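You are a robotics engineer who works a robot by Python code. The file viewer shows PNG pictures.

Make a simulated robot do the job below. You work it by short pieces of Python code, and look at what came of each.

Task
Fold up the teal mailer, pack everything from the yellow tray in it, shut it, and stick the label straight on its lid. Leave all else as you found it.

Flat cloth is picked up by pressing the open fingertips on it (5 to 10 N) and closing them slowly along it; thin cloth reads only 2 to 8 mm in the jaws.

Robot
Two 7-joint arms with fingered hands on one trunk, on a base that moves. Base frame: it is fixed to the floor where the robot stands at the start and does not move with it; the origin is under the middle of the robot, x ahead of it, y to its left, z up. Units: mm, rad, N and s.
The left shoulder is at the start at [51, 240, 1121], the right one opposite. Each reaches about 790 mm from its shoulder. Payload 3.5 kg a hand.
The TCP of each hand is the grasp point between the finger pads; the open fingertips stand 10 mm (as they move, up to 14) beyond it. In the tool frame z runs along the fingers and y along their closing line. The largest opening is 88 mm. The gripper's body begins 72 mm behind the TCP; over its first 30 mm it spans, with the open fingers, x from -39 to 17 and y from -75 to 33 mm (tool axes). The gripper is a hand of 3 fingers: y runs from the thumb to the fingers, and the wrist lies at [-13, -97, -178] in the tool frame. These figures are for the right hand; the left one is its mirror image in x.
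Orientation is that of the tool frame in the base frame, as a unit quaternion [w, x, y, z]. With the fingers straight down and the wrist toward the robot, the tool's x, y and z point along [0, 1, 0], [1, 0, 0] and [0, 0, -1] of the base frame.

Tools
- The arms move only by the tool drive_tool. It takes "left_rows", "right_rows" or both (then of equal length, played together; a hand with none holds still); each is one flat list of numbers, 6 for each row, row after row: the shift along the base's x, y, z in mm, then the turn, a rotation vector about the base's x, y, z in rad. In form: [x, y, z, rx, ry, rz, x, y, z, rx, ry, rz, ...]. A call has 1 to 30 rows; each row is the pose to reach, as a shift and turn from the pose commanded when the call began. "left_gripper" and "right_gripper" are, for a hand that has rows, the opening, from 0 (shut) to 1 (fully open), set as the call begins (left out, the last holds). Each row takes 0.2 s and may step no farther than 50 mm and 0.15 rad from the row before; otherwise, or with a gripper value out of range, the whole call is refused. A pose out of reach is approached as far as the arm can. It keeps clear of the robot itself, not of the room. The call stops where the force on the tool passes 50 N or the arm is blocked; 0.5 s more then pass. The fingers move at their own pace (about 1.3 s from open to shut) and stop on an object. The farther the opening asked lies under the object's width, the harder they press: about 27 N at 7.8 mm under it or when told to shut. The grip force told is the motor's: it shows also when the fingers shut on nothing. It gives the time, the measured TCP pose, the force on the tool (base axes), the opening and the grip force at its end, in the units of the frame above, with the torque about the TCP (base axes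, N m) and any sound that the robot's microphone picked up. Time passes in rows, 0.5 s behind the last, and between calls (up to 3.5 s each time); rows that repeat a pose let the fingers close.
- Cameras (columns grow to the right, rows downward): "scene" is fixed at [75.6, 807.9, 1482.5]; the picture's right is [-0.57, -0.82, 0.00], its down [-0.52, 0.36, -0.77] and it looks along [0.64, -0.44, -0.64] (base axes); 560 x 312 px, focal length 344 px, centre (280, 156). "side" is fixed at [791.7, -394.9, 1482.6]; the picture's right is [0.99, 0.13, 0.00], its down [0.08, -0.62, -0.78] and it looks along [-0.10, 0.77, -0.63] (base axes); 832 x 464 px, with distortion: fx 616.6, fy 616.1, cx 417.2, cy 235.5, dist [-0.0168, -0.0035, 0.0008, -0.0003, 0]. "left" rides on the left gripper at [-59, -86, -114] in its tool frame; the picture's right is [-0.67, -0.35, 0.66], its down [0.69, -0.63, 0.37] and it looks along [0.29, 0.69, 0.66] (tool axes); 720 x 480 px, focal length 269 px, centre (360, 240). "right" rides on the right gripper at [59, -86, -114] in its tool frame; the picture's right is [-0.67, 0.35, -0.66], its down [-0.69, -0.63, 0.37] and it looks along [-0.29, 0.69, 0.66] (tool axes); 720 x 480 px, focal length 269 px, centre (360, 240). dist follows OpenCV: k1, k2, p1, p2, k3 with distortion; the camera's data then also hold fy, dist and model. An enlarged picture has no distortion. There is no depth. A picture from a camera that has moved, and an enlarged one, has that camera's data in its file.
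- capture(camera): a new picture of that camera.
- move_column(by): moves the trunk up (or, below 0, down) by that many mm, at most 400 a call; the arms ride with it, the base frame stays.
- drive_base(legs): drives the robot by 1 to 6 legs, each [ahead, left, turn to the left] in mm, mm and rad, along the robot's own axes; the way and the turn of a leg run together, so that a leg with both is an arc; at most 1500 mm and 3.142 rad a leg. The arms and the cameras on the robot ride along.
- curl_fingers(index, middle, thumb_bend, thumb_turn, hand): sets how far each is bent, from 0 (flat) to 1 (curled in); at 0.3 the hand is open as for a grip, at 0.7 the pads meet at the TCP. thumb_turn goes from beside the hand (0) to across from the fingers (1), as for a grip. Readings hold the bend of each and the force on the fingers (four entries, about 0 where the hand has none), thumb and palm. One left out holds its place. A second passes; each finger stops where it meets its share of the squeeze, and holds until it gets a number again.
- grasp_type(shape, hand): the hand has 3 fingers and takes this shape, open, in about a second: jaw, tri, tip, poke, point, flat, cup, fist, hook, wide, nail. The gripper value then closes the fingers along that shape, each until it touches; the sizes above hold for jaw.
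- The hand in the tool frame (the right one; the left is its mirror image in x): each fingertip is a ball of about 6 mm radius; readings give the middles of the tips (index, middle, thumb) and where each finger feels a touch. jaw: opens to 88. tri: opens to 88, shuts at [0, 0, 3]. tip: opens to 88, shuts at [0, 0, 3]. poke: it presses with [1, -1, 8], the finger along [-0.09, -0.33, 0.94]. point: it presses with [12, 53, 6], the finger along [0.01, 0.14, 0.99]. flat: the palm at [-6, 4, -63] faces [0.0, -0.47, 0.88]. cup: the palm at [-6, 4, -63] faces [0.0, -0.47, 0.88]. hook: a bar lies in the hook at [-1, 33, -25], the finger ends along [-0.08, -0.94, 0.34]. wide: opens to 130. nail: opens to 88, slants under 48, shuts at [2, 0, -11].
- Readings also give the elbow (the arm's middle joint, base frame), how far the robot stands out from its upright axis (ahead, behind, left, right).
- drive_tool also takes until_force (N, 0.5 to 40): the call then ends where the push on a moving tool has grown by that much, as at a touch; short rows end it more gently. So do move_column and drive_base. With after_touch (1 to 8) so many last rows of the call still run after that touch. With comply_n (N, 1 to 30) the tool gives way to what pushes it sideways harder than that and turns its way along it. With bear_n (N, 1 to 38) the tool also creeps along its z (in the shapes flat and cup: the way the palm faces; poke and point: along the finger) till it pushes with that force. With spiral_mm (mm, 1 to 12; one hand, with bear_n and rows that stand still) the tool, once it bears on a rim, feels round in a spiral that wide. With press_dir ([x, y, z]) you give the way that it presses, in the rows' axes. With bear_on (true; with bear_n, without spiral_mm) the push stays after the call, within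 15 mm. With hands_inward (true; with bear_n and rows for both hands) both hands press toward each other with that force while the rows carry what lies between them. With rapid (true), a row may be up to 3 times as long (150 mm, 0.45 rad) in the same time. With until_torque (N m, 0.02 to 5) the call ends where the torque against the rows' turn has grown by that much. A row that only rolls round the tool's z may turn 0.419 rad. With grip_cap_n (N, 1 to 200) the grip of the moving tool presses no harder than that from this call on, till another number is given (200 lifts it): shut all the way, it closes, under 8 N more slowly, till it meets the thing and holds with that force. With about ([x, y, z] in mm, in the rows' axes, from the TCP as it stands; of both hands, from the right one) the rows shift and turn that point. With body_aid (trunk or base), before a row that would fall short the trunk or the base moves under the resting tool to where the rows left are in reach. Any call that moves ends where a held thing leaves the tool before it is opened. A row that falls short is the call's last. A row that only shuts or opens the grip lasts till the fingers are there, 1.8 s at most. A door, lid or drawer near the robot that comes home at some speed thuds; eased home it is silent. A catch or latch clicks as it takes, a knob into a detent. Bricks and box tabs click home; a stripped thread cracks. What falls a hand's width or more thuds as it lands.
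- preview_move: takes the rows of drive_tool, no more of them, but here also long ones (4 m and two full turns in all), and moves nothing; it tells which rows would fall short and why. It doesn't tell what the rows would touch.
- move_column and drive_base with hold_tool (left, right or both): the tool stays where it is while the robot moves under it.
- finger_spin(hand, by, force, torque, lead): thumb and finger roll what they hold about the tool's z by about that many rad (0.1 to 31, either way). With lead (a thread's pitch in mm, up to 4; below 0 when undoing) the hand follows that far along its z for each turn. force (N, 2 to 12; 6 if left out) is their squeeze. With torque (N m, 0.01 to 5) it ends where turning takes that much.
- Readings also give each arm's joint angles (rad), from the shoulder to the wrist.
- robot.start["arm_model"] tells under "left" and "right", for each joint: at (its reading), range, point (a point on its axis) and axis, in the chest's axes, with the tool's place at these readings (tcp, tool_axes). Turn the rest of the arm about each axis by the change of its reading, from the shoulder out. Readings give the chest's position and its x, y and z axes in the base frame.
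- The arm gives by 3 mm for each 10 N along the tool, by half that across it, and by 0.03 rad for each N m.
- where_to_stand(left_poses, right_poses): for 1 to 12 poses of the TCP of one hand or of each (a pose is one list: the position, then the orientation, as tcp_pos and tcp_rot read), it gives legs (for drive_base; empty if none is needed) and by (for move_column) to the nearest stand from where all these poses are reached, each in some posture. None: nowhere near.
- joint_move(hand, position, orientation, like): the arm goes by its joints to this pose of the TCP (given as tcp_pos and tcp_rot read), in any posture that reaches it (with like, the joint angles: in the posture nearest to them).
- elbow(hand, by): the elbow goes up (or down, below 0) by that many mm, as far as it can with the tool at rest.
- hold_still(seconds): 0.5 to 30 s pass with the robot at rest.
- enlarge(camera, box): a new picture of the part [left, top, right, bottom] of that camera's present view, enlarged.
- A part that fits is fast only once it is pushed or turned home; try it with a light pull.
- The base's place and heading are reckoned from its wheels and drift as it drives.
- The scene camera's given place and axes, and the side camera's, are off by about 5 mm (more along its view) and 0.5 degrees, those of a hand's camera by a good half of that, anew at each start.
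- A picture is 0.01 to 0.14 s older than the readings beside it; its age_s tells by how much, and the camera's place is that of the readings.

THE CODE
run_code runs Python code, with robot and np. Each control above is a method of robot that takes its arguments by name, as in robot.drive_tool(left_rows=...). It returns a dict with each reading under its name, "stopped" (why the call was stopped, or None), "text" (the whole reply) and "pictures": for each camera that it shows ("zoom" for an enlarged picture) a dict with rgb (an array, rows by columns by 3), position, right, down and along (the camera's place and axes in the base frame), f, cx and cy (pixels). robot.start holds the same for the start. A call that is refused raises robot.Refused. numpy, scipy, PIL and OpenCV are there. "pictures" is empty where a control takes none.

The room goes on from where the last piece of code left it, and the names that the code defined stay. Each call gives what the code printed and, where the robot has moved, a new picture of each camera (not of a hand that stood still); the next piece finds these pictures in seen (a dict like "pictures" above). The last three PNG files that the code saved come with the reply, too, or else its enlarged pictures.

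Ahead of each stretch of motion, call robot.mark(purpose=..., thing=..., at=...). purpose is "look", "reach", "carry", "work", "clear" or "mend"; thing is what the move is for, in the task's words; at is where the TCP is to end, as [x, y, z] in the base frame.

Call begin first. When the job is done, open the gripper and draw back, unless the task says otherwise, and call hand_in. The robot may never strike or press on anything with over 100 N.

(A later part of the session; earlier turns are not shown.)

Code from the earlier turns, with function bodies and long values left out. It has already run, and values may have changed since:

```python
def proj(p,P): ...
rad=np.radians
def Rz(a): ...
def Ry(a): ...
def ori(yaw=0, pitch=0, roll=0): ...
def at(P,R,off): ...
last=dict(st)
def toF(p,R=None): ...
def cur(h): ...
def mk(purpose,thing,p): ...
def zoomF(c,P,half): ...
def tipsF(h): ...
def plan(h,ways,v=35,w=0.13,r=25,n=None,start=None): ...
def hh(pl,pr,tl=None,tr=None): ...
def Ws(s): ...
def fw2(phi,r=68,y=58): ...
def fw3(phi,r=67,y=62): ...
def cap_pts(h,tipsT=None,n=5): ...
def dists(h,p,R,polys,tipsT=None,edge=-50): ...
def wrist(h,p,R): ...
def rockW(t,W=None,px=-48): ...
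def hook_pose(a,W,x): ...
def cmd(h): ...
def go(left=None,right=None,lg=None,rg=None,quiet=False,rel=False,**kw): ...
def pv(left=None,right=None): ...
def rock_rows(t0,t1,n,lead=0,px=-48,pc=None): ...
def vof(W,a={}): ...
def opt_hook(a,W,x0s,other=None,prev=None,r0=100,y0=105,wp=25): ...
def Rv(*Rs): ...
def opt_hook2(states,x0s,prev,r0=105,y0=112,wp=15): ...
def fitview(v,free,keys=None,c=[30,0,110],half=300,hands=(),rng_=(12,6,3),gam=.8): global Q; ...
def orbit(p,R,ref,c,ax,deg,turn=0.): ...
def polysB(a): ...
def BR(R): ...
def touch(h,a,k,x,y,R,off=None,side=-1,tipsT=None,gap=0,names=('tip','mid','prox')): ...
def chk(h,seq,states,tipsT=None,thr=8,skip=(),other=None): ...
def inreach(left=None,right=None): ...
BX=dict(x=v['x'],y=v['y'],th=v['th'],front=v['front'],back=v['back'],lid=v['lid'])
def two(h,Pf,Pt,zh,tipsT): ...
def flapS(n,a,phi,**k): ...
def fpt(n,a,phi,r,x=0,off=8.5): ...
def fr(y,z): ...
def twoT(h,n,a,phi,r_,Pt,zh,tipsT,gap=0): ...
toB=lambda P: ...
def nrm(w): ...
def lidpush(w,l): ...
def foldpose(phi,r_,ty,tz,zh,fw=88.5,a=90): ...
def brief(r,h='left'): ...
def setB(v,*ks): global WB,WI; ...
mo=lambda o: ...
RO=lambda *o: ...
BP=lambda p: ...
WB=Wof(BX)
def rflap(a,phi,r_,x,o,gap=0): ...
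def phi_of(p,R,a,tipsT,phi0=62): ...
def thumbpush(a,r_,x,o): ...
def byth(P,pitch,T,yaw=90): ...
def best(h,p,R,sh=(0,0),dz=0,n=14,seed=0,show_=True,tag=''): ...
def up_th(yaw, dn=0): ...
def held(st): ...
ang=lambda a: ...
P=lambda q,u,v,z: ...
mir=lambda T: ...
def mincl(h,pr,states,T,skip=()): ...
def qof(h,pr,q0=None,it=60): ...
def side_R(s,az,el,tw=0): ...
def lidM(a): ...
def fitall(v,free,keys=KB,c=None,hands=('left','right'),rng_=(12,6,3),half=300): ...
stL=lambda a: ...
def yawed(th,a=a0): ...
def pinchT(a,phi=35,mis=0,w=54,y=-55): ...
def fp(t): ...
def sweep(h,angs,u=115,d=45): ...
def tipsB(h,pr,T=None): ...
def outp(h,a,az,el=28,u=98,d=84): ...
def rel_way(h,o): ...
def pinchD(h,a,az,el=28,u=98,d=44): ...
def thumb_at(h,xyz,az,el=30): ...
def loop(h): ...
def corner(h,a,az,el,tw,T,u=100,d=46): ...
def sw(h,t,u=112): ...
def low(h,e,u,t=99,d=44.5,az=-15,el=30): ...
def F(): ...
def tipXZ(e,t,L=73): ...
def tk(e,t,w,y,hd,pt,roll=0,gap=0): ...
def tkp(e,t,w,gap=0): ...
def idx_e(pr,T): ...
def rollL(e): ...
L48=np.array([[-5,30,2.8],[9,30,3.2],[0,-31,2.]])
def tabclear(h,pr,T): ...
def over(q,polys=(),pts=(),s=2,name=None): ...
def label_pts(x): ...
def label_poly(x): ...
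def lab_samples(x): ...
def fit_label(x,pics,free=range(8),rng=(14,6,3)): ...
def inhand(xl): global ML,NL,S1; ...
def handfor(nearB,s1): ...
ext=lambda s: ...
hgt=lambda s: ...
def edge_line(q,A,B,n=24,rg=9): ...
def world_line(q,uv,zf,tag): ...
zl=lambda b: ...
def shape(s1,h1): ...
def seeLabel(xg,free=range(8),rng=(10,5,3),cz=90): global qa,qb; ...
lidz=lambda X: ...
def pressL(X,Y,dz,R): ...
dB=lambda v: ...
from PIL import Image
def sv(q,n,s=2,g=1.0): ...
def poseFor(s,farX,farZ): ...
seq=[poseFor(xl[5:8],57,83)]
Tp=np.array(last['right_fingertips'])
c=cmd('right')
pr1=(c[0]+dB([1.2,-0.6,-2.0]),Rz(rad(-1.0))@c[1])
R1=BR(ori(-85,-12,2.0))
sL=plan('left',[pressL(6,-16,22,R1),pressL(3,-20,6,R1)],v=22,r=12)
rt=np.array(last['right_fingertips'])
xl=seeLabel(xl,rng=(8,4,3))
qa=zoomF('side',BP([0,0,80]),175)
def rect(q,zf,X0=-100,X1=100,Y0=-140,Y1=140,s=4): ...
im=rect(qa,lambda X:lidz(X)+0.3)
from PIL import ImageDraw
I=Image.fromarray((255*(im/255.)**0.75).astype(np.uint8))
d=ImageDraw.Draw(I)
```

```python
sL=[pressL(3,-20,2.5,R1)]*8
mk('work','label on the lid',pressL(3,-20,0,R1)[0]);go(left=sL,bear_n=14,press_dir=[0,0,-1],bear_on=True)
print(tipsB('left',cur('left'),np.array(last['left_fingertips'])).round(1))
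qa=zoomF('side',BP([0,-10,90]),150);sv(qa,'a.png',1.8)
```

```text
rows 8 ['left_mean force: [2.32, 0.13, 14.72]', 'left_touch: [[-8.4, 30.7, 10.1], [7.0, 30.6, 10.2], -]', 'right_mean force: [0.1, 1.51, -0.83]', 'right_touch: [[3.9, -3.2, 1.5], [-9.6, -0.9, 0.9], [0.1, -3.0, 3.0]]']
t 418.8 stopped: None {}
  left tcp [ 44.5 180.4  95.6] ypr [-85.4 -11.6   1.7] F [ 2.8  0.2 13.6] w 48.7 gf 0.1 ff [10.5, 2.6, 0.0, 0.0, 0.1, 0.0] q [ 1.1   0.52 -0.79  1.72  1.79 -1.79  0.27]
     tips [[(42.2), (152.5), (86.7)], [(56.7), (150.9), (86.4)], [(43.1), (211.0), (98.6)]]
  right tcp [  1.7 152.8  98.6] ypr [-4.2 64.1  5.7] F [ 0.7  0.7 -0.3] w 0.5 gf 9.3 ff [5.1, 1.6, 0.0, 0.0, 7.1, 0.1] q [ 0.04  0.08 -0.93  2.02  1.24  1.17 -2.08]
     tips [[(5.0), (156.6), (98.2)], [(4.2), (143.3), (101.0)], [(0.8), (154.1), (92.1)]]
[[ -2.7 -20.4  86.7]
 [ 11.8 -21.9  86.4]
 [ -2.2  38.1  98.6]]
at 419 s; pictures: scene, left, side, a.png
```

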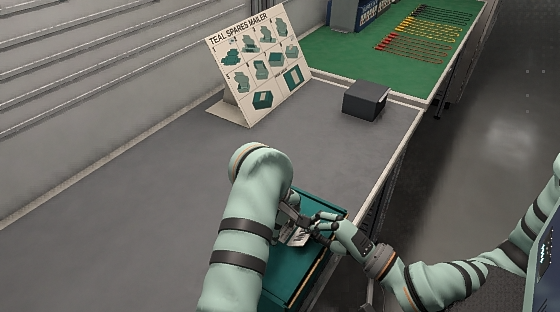

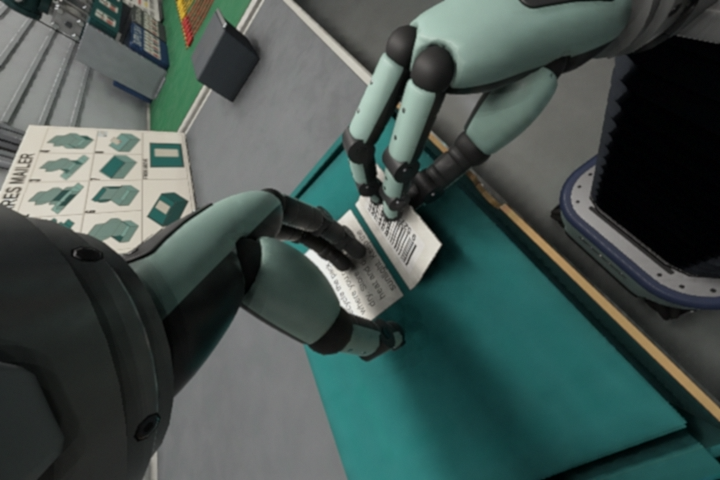

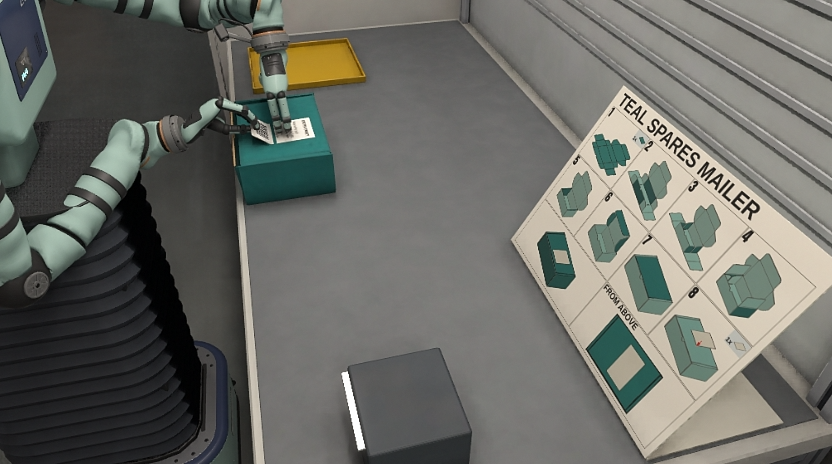

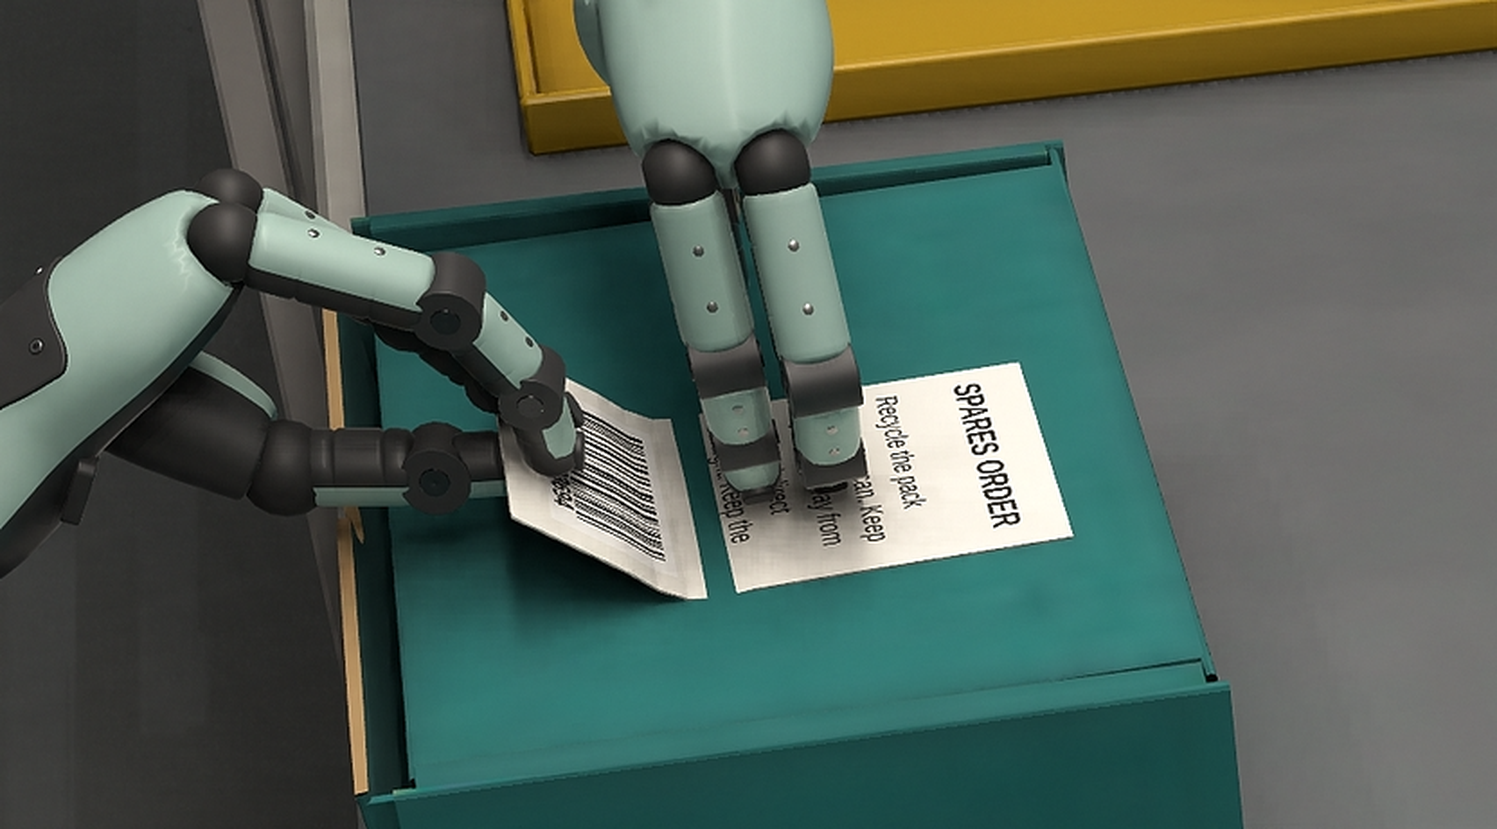

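```python
c=cmd('right')
sR=[(c[0]+dB([0.5,0,1]),c[1]),(c[0]+dB([1,0,2]),c[1]),(c[0]+dB([1,0,2]),c[1])]
mk('clear','label',c[0]+dB([-18,0,8]));go(right=sR,rg=0.13)
print(tipsB('right',cur('right'),np.array(last['right_fingertips'])).round(1))
qa=zoomF('side',BP([0,-10,90]),150);sv(qa,'a.png',1.8)
```

```text
rows 3 ['left_touch: [[-8.2, 32.3, 10.2], [6.5, 29.9, 10.6], -]', 'right_touch: [-, -, [0.0, -7.2, 2.9]]']
t 419.9 stopped: None {}
  left tcp [ 44.3 180.1  95.5] ypr [-85.6 -11.7   1.9] F [ 2.5 -0.4 12.6] w 48.2 gf 0.1 ff [6.0, 6.6, 0.0, 0.0, 0.0, 0.0] q [ 1.1   0.52 -0.79  1.73  1.78 -1.79  0.27]
     tips [[(42.2), (151.2), (86.8)], [(55.7), (151.8), (87.1)], [(42.9), (210.7), (98.6)]]
  right tcp [  1.1 153.  101. ] ypr [-4.2 64.1  5.7] F [ 0.1 -0.8 -0.1] w 5.6 gf 0.0 ff [0.0, 0.1, 0.1, 0.0, 0.9, 0.1] q [ 0.04  0.08 -0.93  2.02  1.25  1.17 -2.09]
     tips [[(7.2), (155.9), (104.5)], [(7.4), (143.7), (107.1)], [(-2.8), (155.7), (88.7)]]
[[-37.7 -17.2 104.5]
 [-37.5 -29.4 107.1]
 [-47.7 -17.5  88.7]]
at 420 s; pictures: scene, right, side, a.png
```

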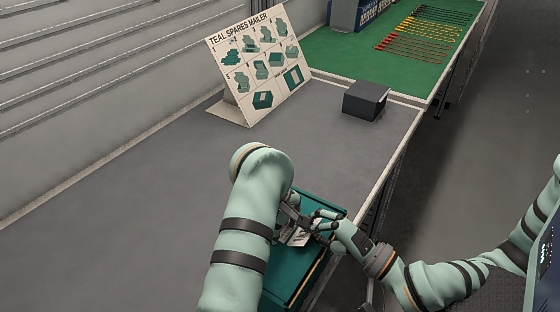

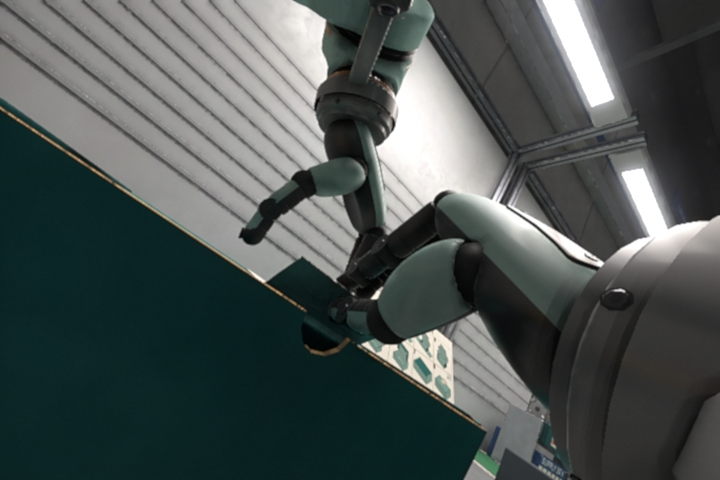

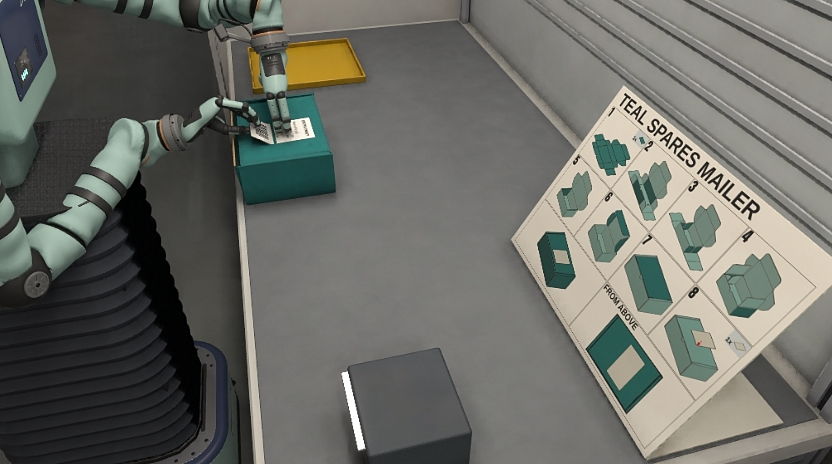

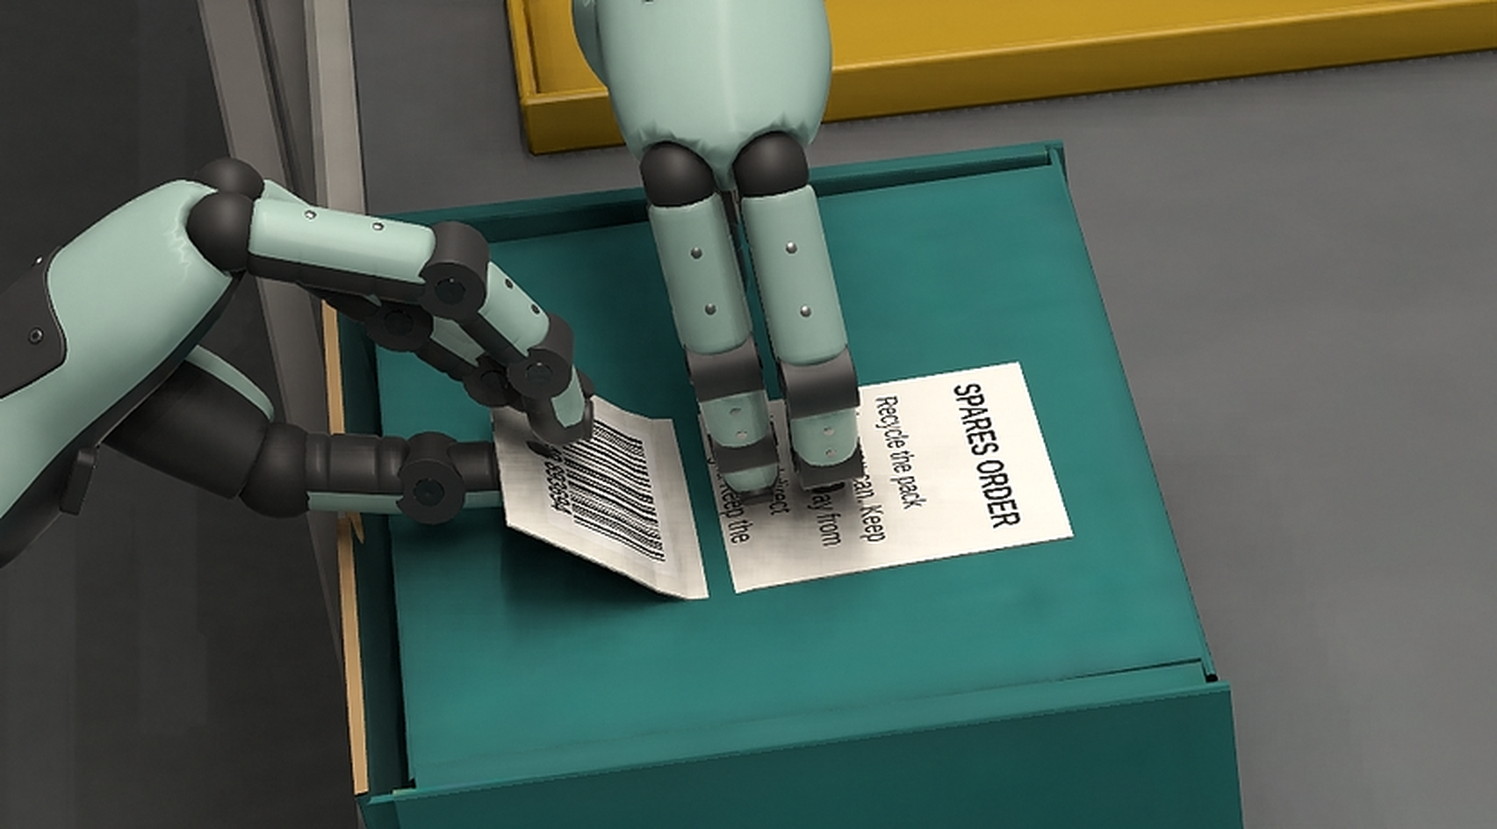

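```python
c=cmd('right')
sR=[(c[0]+dB([-x,0,z]),c[1]) for x,z in((2,0.7),(5,1.7),(8,2.7),(11.5,3.8),(15.5,5),(20,6.5),(25,8))]
Tr=np.array([[5,12,3],[-9,12,3],[0,-13,3.]])
chk('right',sR,[BX]*len(sR),Tr,thr=5)
mk('clear','label',sR[-1][0]);go(right=sR,until_force=8)
print(tipsB('right',cur('right'),np.array(last['right_fingertips'])).round(1))
qa=zoomF('side',BP([0,-10,90]),150);sv(qa,'a.png',1.8)
```

```text
0 [  0. 152. 103.] [-4.3 64.3  5.8] {'lid:thumb': 4.7} (20, 'prox0', 'mid1')
1 [ -3. 152. 104.] [-4.3 64.3  5.8] {} (22, 'prox0', 'mid1')
2 [ -6. 152. 105.] [-4.3 64.3  5.8] {} (25, 'prox0', 'mid1')
3 [ -9. 152. 106.] [-4.3 64.3  5.8] {} (29, 'prox0', 'mid1')
4 [-13. 152. 107.] [-4.3 64.3  5.8] {} (32, 'prox0', 'mid1')
5 [-18. 152. 109.] [-4.3 64.3  5.8] {} (37, 'prox0', 'mid1')
6 [-23. 152. 110.] [-4.3 64.3  5.8] {} 
rows 7 ['left_touch: [[-8.7, 33.2, 9.3], [7.5, 29.0, 9.8], -]', 'right_touch: [-, -, [2.4, -4.1, 2.9]]', "stopped in row 6 (right hand): the force on the tool changed by as much as was asked; the commanded pose now lies on the row's line, as far along as the tool got"]
t 421.5 stopped: stopped in row 6 (right hand): the force on the tool changed by as much as was asked; the commanded pose now lies on the row's line, as far along as the tool got {}
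  left tcp [ 43.  180.6  95.9] ypr [-85.8 -11.5   1.7] F [-1.8  0.2 11.4] w 48.3 gf 0.0 ff [9.9, 2.0, 0.1, 0.0, 0.0, 0.1] q [ 1.1   0.52 -0.79  1.72  1.79 -1.8   0.27]
     tips [[(41.1), (150.6), (86.7)], [(55.2), (152.6), (87.6)], [(41.7), (211.2), (98.9)]]
  right tcp [ -6.9 153.2 103.7] ypr [-4.2 64.4  5.7] F [ 0.7  0.1 -1.1] w 10.4 gf 0.1 ff [0.0, 0.0, 0.0, 0.0, 0.6, 0.1] q [ 0.02  0.08 -0.94  2.05  1.24  1.17 -2.1 ]
     tips [[(-0.9), (156.1), (108.9)], [(-0.7), (144.0), (109.8)], [(-10.3), (155.3), (94.8)]]
[[-45.8 -17.  108.9]
 [-45.5 -29.1 109.8]
 [-55.2 -17.9  94.8]]
at 422 s; pictures: scene, right, side, a.png
```

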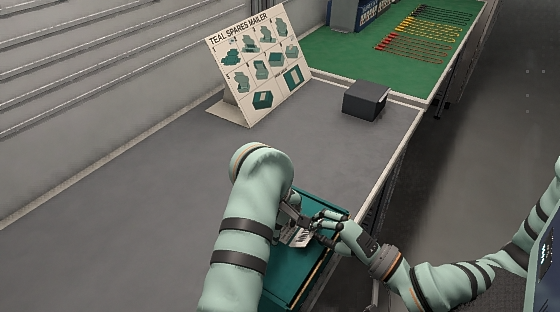

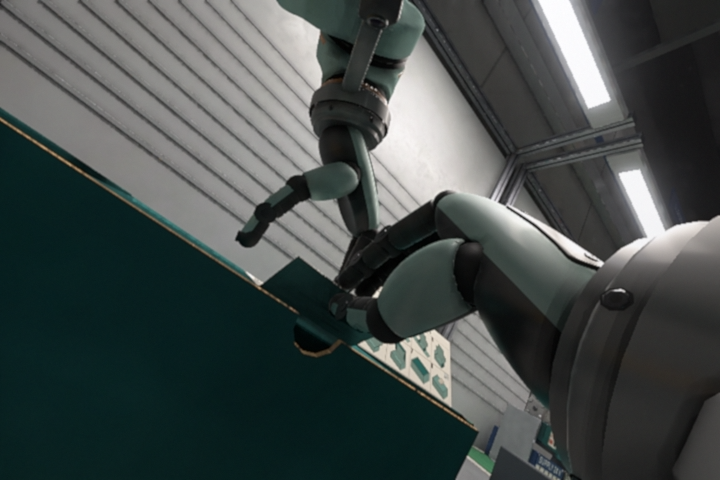

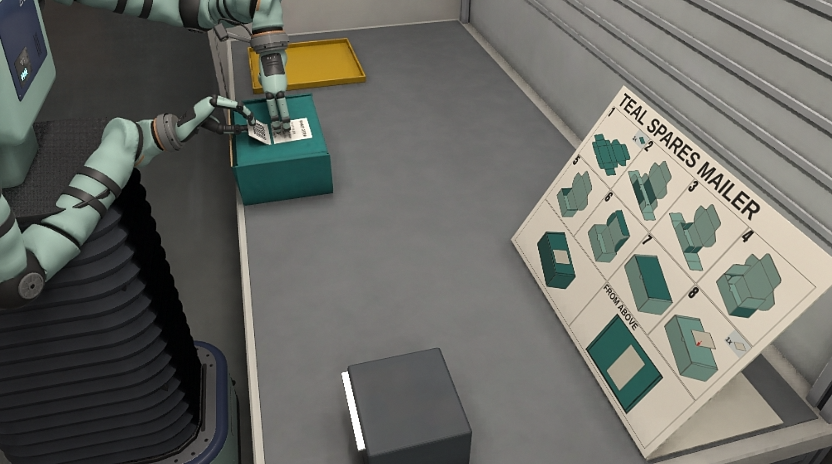

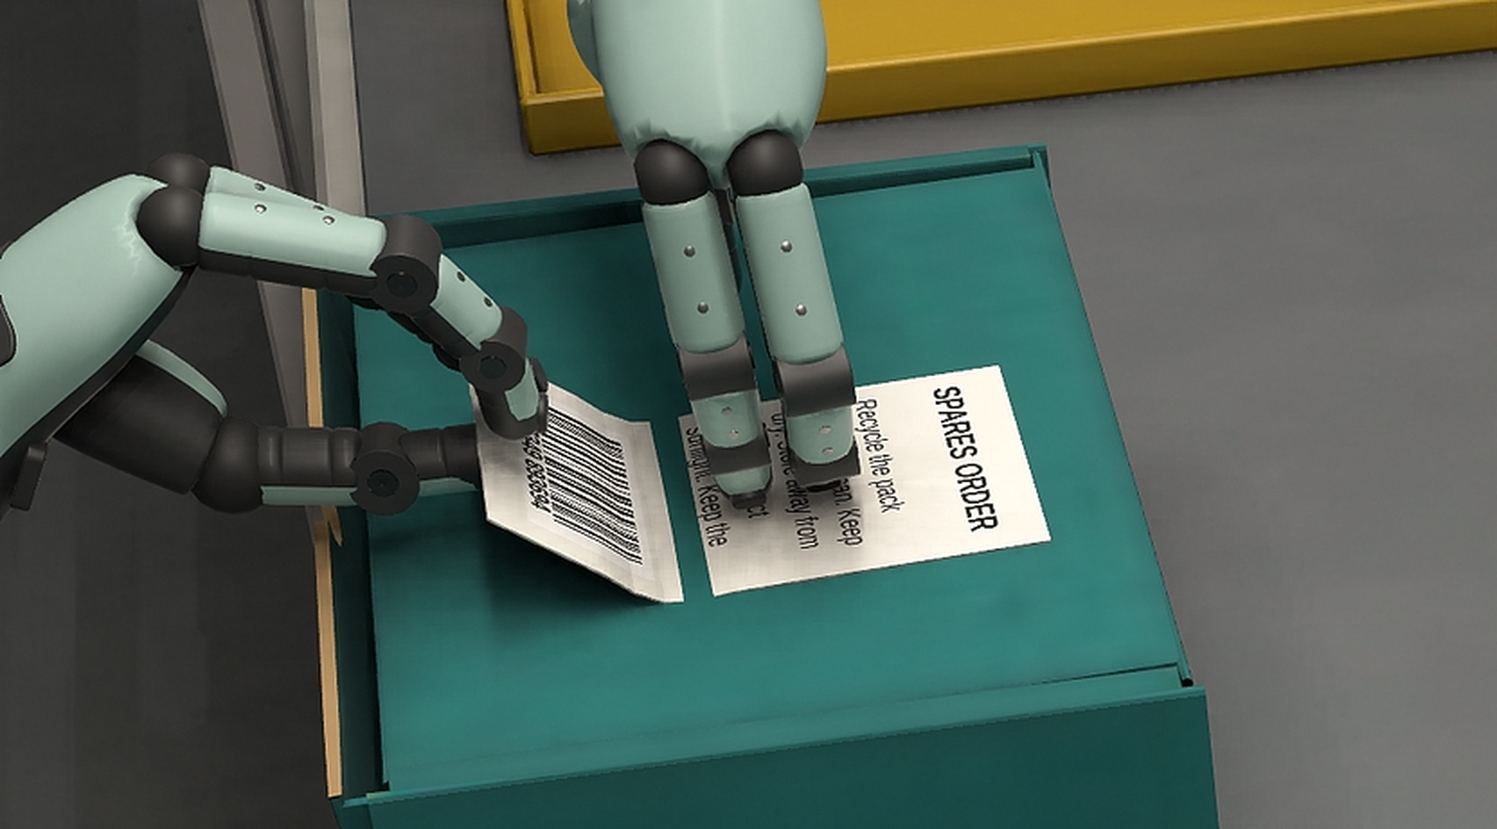

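```python
v=dict(BX);v['x']-=4.5
v=fitall(v,('x','y','th'),c=[40,176,60],hands=(),half=230);setB(v)
xl=seeLabel(xl+np.array([-6,0,0,0,0,-2,4,-1]),rng=(8,4,3))
T=tipsB('right',cur('right'),np.array(last['right_fingertips']));print(T.round(1))
ne=toB(xl[:3]);a=rad(xl[5]);d=T[2]-ne
print('thumb centre from near edge: along',(d[0]*np.cos(a)-d[2]*np.sin(a)).round(1),'under',(-d[0]*np.sin(a)-d[2]*np.cos(a)).round(1))
tp=tipsF('right')[2];q3=zoomF('right',tp,45);q4=zoomF('left',tp,60);sv(q3,'b.png',1.8,0.5);sv(q4,'c.png',1.8,0.8)
```

```text
{'x': 40.88, 'y': 172.22, 'th': -0.45} med 0.93 {'floor': 47, 'outR': 66, 'outL': 22, 'back': 51, 'lid': 38, 'tuck': 1, 'dustL': 4, 'front': 37, 'dustR': 5}
label [-10.01 153.1  101.4    0.64  -0.12  37.11  -2.47  -1.7 ] med 0.1 [42, 8]
[[-51.5, 18.8, 101.3], [-21.0, 19.3, 78.3], [17.1, 20.0, 79.9], [55.3, 20.8, 81.1], [56.8, -55.8, 81.2], [18.6, -56.5, 80.1], [-19.5, -57.3, 78.4], [-50.0, -57.8, 101.5]]
[[-41.7 -16.4 108.9]
 [-41.3 -28.5 109.8]
 [-51.1 -17.3  94.8]]
thumb centre from near edge: along 3.7 under 5.4
at 422 s; pictures: a.png, b.png, c.png
```

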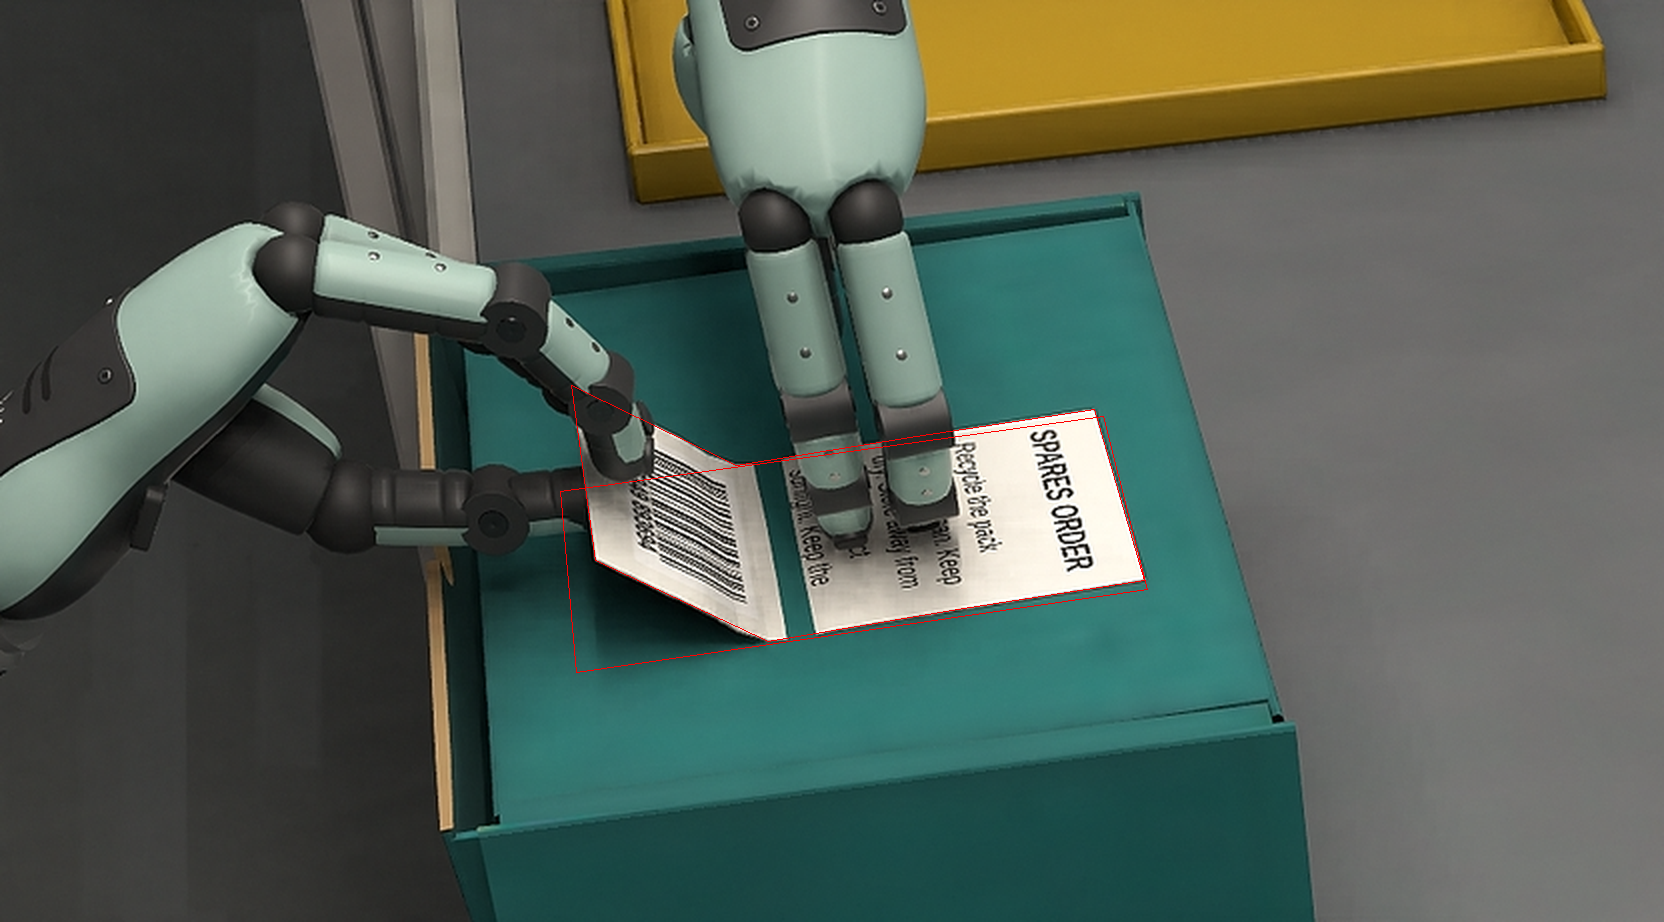

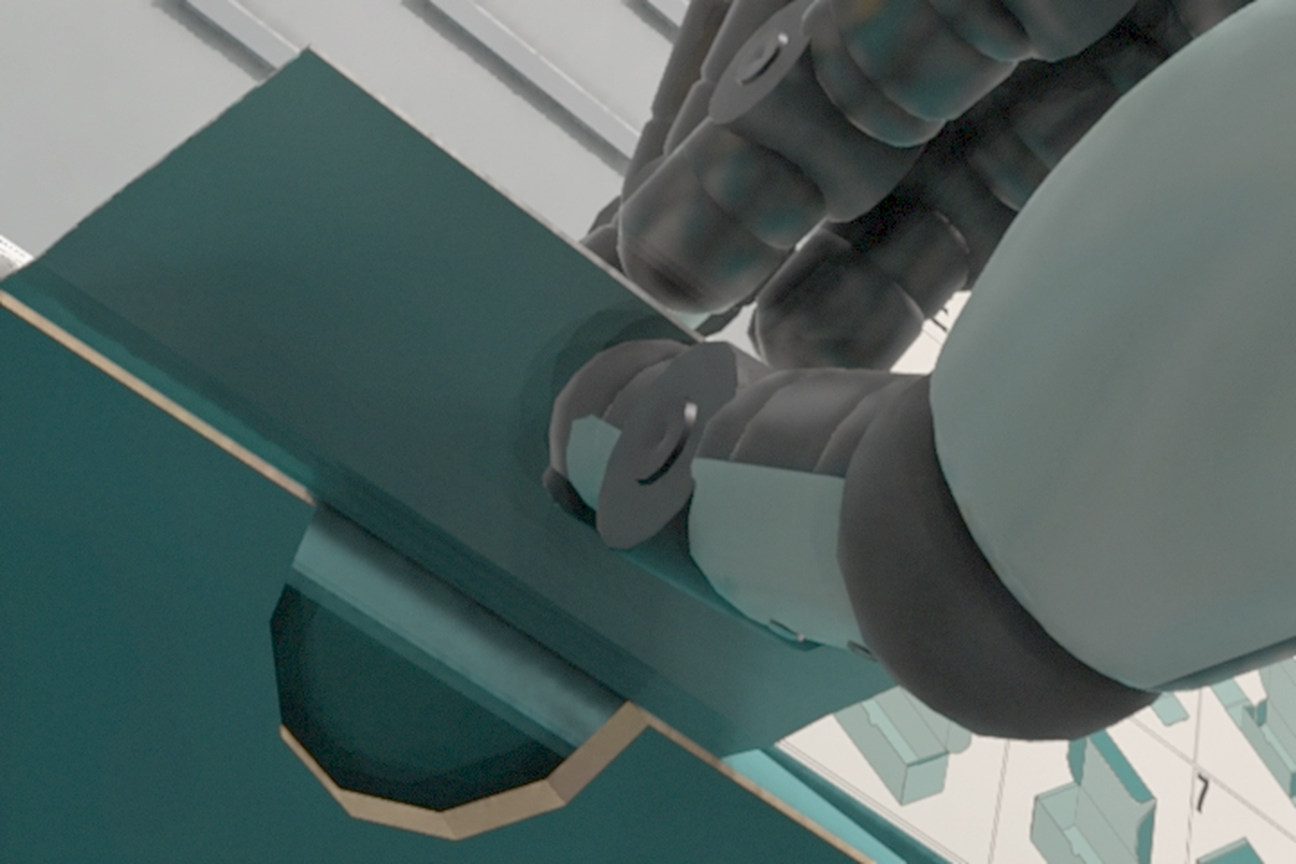

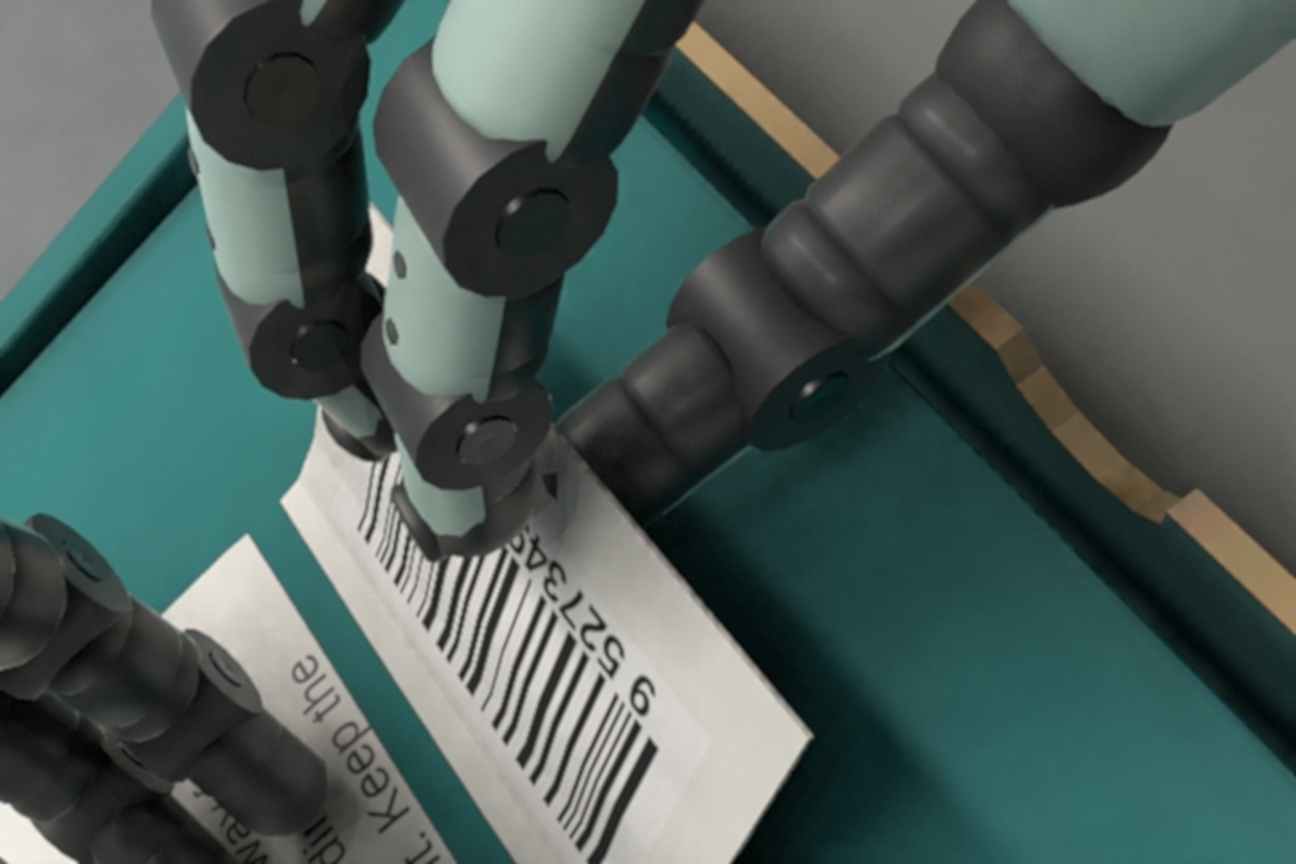

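```python
Tr=np.array(last['right_fingertips']);p0,R0=cur('right')
def thumbAt(s,a,dp):
    a=rad(a);P_=np.array([-20.2-s*np.cos(a)-5.4*np.sin(a),T[2][1],78.3+s*np.sin(a)-5.4*np.cos(a)])
    return at(BP(P_),WB[:3,:3]@Ry(rad(dp))@WB[:3,:3].T@R0,Tr[2])
print(thumbAt(34.5,37.1,0)[0]-p0)
sR=[thumbAt(34.5+5.5*f,37.1-13*f,34*f) for f in np.arange(1,8)/7]+[thumbAt(42.5,23,36),thumbAt(46,22,37),thumbAt(52,22,37)]
chk('right',sR,[BX]*len(sR),Tr,thr=8)
for pr in sR[::3]: print(tipsB('right',pr,Tr).round(0).tolist())
inreach(right=sR)
```

```text
[ 0.0798 -0.0006 -0.0446]
0 [ -7. 153. 103.] [-4.6 59.5  5.4] {'lid:thumb': 7.5, 'front:thumb': 7.6} (25, 'prox0', 'mid1')
1 [ -8. 153. 102.] [-5.1 54.6  5. ] {} (24, 'prox0', 'mid1')
2 [ -8. 153. 101.] [-5.5 49.8  4.6] {} (23, 'prox0', 'mid1')
3 [ -9. 153.  99.] [-5.9 44.9  4.1] {'lid:ttip': 7.5} (23, 'prox0', 'mid1')
4 [ -9. 153.  98.] [-6.2 40.1  3.7] {'lid:ttip': 6.7} (22, 'prox0', 'mid1')
5 [-10. 153.  97.] [-6.5 35.2  3.2] {'lid:ttip': 5.9} (21, 'prox0', 'prox1')
6 [-10. 153.  95.] [-6.7 30.4  2.7] {'lid:ttip': 5.0} (18, 'prox0', 'prox1')
7 [-13. 153.  95.] [-6.8 28.4  2.4] {'lid:ttip': 5.3} (19, 'prox0', 'prox1')
8 [-16. 153.  96.] [-6.9 27.4  2.3] {'lid:ttip': 6.0} (22, 'prox0', 'prox1')
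9 [-22. 153.  98.] [-6.9 27.4  2.3] {} (27, 'prox0', 'prox1')
[[-42.0, -16.0, 107.0], [-41.0, -29.0, 108.0], [-52.0, -17.0, 94.0]]
[[-42.0, -16.0, 102.0], [-41.0, -29.0, 103.0], [-56.0, -17.0, 92.0]]
[[-43.0, -16.0, 96.0], [-42.0, -29.0, 97.0], [-59.0, -17.0, 90.0]]
[[-54.0, -16.0, 98.0], [-54.0, -29.0, 99.0], [-70.0, -17.0, 93.0]]
preview 10 ['every row is in reach']
at 422 s; pictures: scene, side
```

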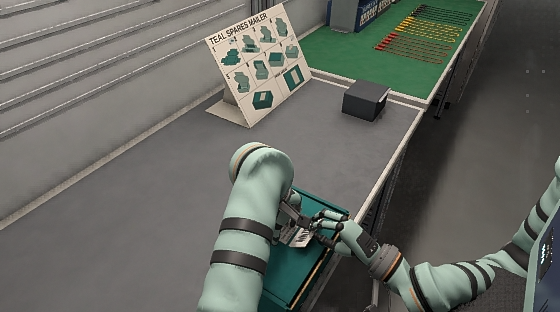

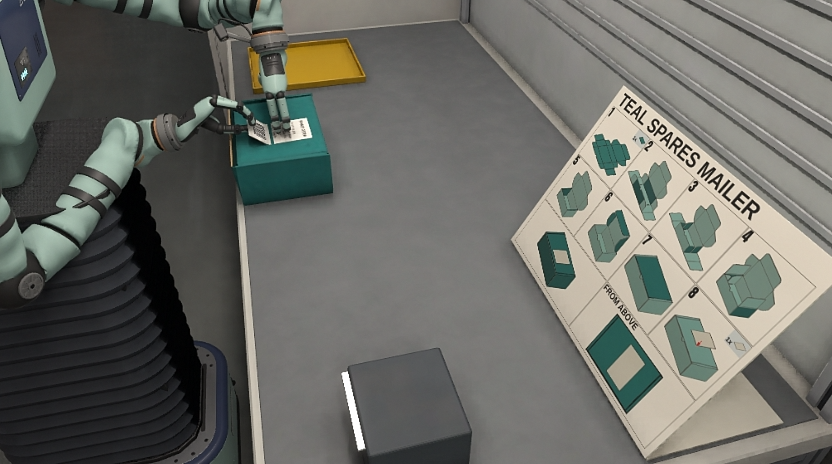

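```python
print(Tr)
def thumbAt(s,a,dp,f=1):
    a=rad(a);P_=np.array([-20.2-s*np.cos(a)-5.4*np.sin(a),T[2][1],78.3+s*np.sin(a)-5.4*np.cos(a)])
    return at(BP(P_),WB[:3,:3]@Ry(rad(dp))@WB[:3,:3].T@R0,Tr[2]+min(f,1)*(np.array([Tr[2][0],-14.5,3.])-Tr[2]))
sR=[thumbAt(34.5+5.5*f,37.1-12*f,34*f,f*3) for f in np.arange(1,8)/7]+[thumbAt(42.5,24,36),thumbAt(46,23,37),thumbAt(52,23,37)]
T2=np.array([[5,14,3],[-9,14,3],[0,-14.5,3]])
chk('right',sR[-5:],[BX]*5,T2,thr=8)
mk('clear','label',sR[-1][0]);go(right=sR,rg=0.18,grip_cap_n=200,until_force=6)
print(tipsB('right',cur('right'),np.array(last['right_fingertips'])).round(1))
qa=zoomF('side',BP([0,-10,90]),150);sv(qa,'a.png',1.8)
```

```text
[[ 3.8  6.9  3.1]
 [-8.1  9.3  3.2]
 [ 0.9 -9.6  0.7]]
0 [ -7. 153. 102.] [-6.5 35.2  3.2] {'lid:ttip': 6.4} (14, 'prox0', 'mid1')
1 [ -7. 153. 100.] [-6.7 30.4  2.7] {'lid:ttip': 5.7} (12, 'prox0', 'prox1')
2 [ -9. 153. 100.] [-6.8 28.4  2.4] {'lid:ttip': 6.0} (12, 'prox0', 'prox1')
3 [-13. 153. 101.] [-6.9 27.4  2.3] {'lid:ttip': 6.7} (15, 'prox0', 'prox1')
4 [-18. 153. 103.] [-6.9 27.4  2.3] {} (20, 'prox0', 'prox1')
rows 10 ['left_touch: [[-8.7, 32.0, 9.4], [7.0, 29.5, 9.1], -]']
t 424.6 stopped: None {}
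  left tcp [ 43.8 179.9  95.1] ypr [-85.5 -11.3   1.7] F [-1.9 -0.8 12.4] w 48.3 gf 0.1 ff [10.0, 1.8, 0.0, 0.0, 0.0, 0.1] q [ 1.1   0.52 -0.79  1.73  1.79 -1.79  0.28]
     tips [[(40.8), (150.5), (85.7)], [(55.3), (152.2), (86.0)], [(42.4), (210.5), (98.0)]]
  right tcp [-17.  153.2 100.8] ypr [-6.8 27.6  2.7] F [0.3 0.4 0.5] w 16.0 gf 0.0 ff [0.0, 0.0, 0.1, 0.0, 0.0, 0.1] q [ 0.89  0.36 -1.23  2.28  1.52  2.86 -3.02]
     tips [[(-3.0), (156.7), (105.0)], [(-5.1), (143.0), (104.6)], [(-30.0), (155.1), (91.9)]]
[[-43.8 -15.9 105. ]
 [-45.8 -29.6 104.6]
 [-70.7 -17.7  91.9]]
at 425 s; pictures: scene, right, side, a.png
```

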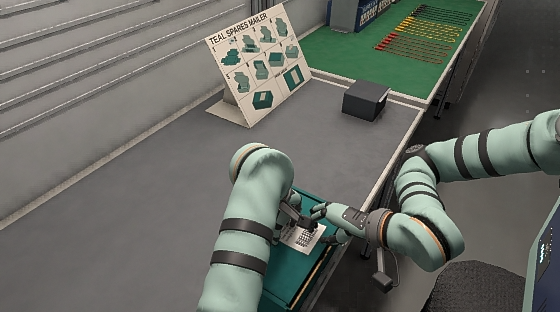

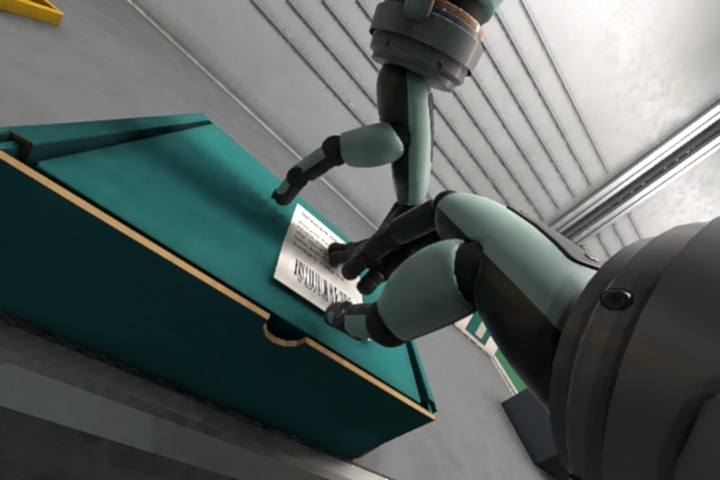

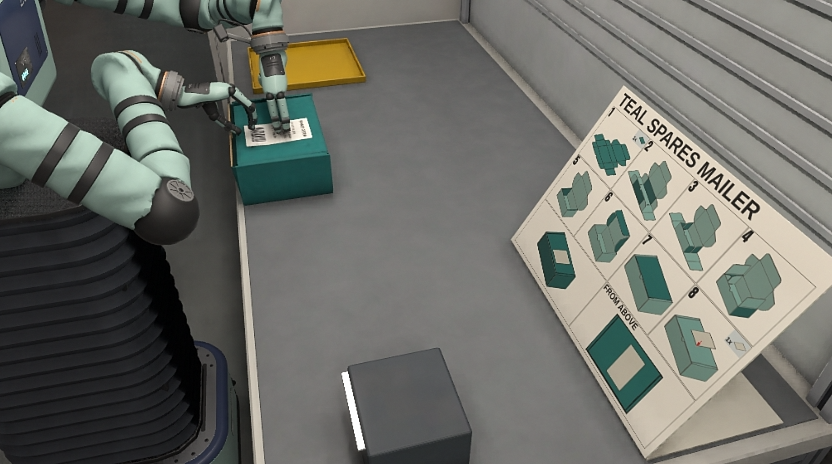

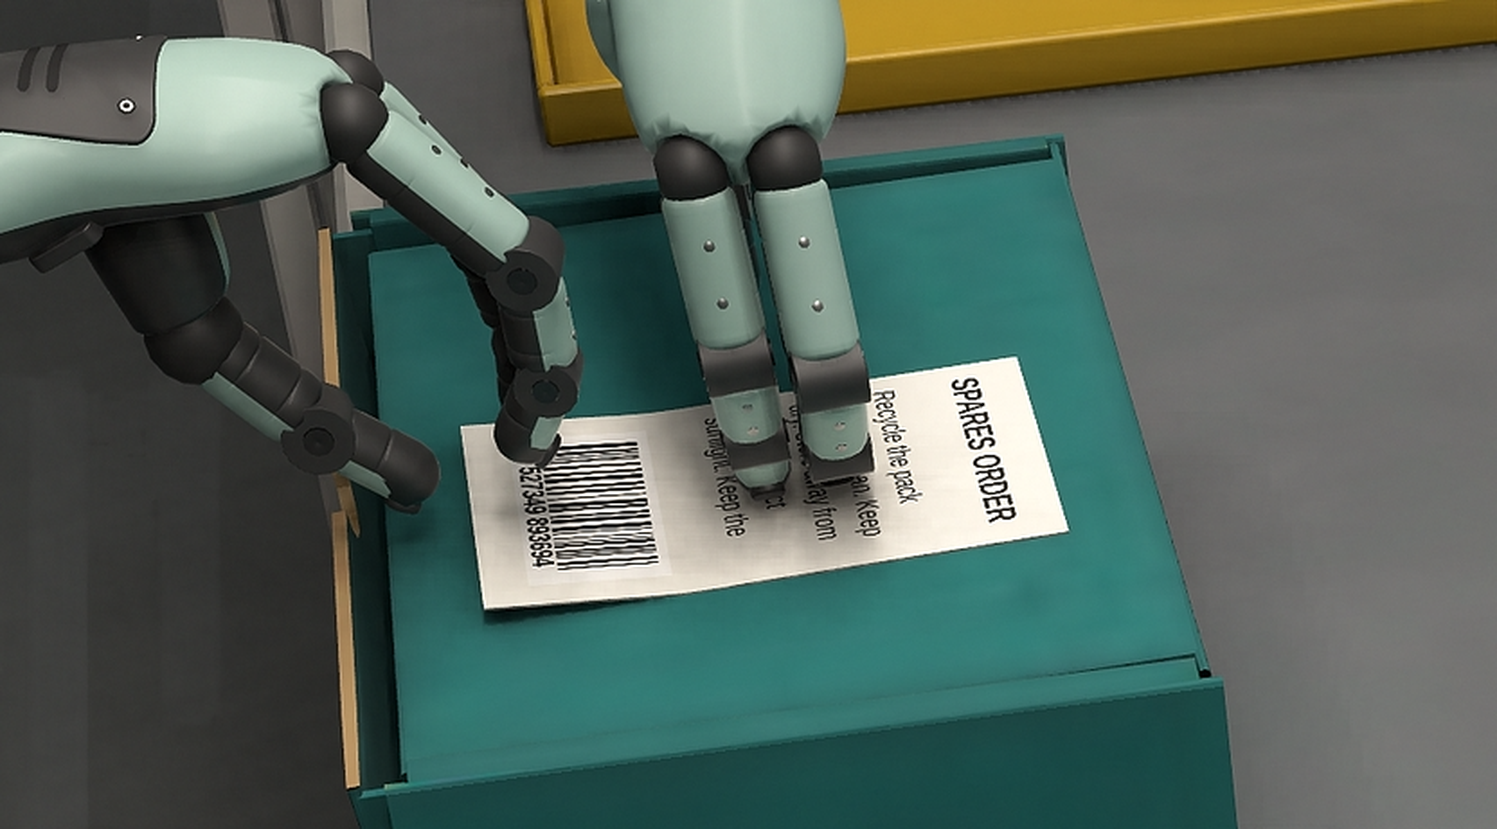

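```python
print(last['right_elbow'],toF(last['right_elbow']).round())
p0,R0=cur('right');Tr=np.array(last['right_fingertips'])
c_={}
c_['a']=[(p0+[-5,-10,35],ori(-4,34,2)),(np.array([-5.,20,175]),ori(15,40,0)),(np.array([10.,-80,190]),ori(25,40,0))]
c_['b']=[(p0+[-3,-10,35],ori(0,30,0)),(np.array([0.,20,175]),ori(30,25,0)),(np.array([10.,-80,190]),ori(45,20,0))]
c_['c']=[(p0+[-3,-10,35],ori(-4,40,0)),(np.array([0.,20,175]),ori(10,60,0)),(np.array([10.,-60,190]),ori(20,65,0))]
c_['d']=[(p0+[-3,-10,35],ori(5,35,0)),(np.array([0.,20,175]),ori(40,45,0)),(np.array([10.,-80,190]),ori(55,45,0))]
for k,w in c_.items():
    s=plan('right',w,v=35,w=0.12);print(k);inreach(right=s)
```

```text
[360.3, 226.1, 987.5] [-134. -116.  128.]
a
preview 8 ['right hand would fall short: row 1, 3, 4, 5, 6, 7, 8 (row 1: joint 6, 7 at its end (1 is at the shoulder); short by 32.0 mm and 0.105 rad; another posture of the arm reaches the last pose; with body_aid the robot looks for a place from which the rows are in reach)']
b
preview 9 ['right hand would fall short: row 3, 4, 5, 6, 7, 8, 9 (row 3: joint 4, 7 at its end (1 is at the shoulder); short by 19.0 mm and 0.07 rad; another posture of the arm reaches the last pose; with body_aid the robot looks for a place from which the rows are in reach)']
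c
preview 8 ['right hand would fall short: row 1, 4, 5, 6, 7, 8 (row 1: joint 6, 7 at its end (1 is at the shoulder); short by 19.0 mm and 0.122 rad; another posture of the arm reaches the last pose; with body_aid the robot looks for a place from which the rows are in reach)']
d
preview 11 ['right hand would fall short: row 4, 5, 6, 7, 8, 9, 10, 11 (row 4: joint 4 at its end (1 is at the shoulder); short by 20.0 mm and 0.105 rad; another posture of the arm reaches the last pose; with body_aid the robot looks for a place from which the rows are in reach)']
at 425 s; pictures: scene, side
```

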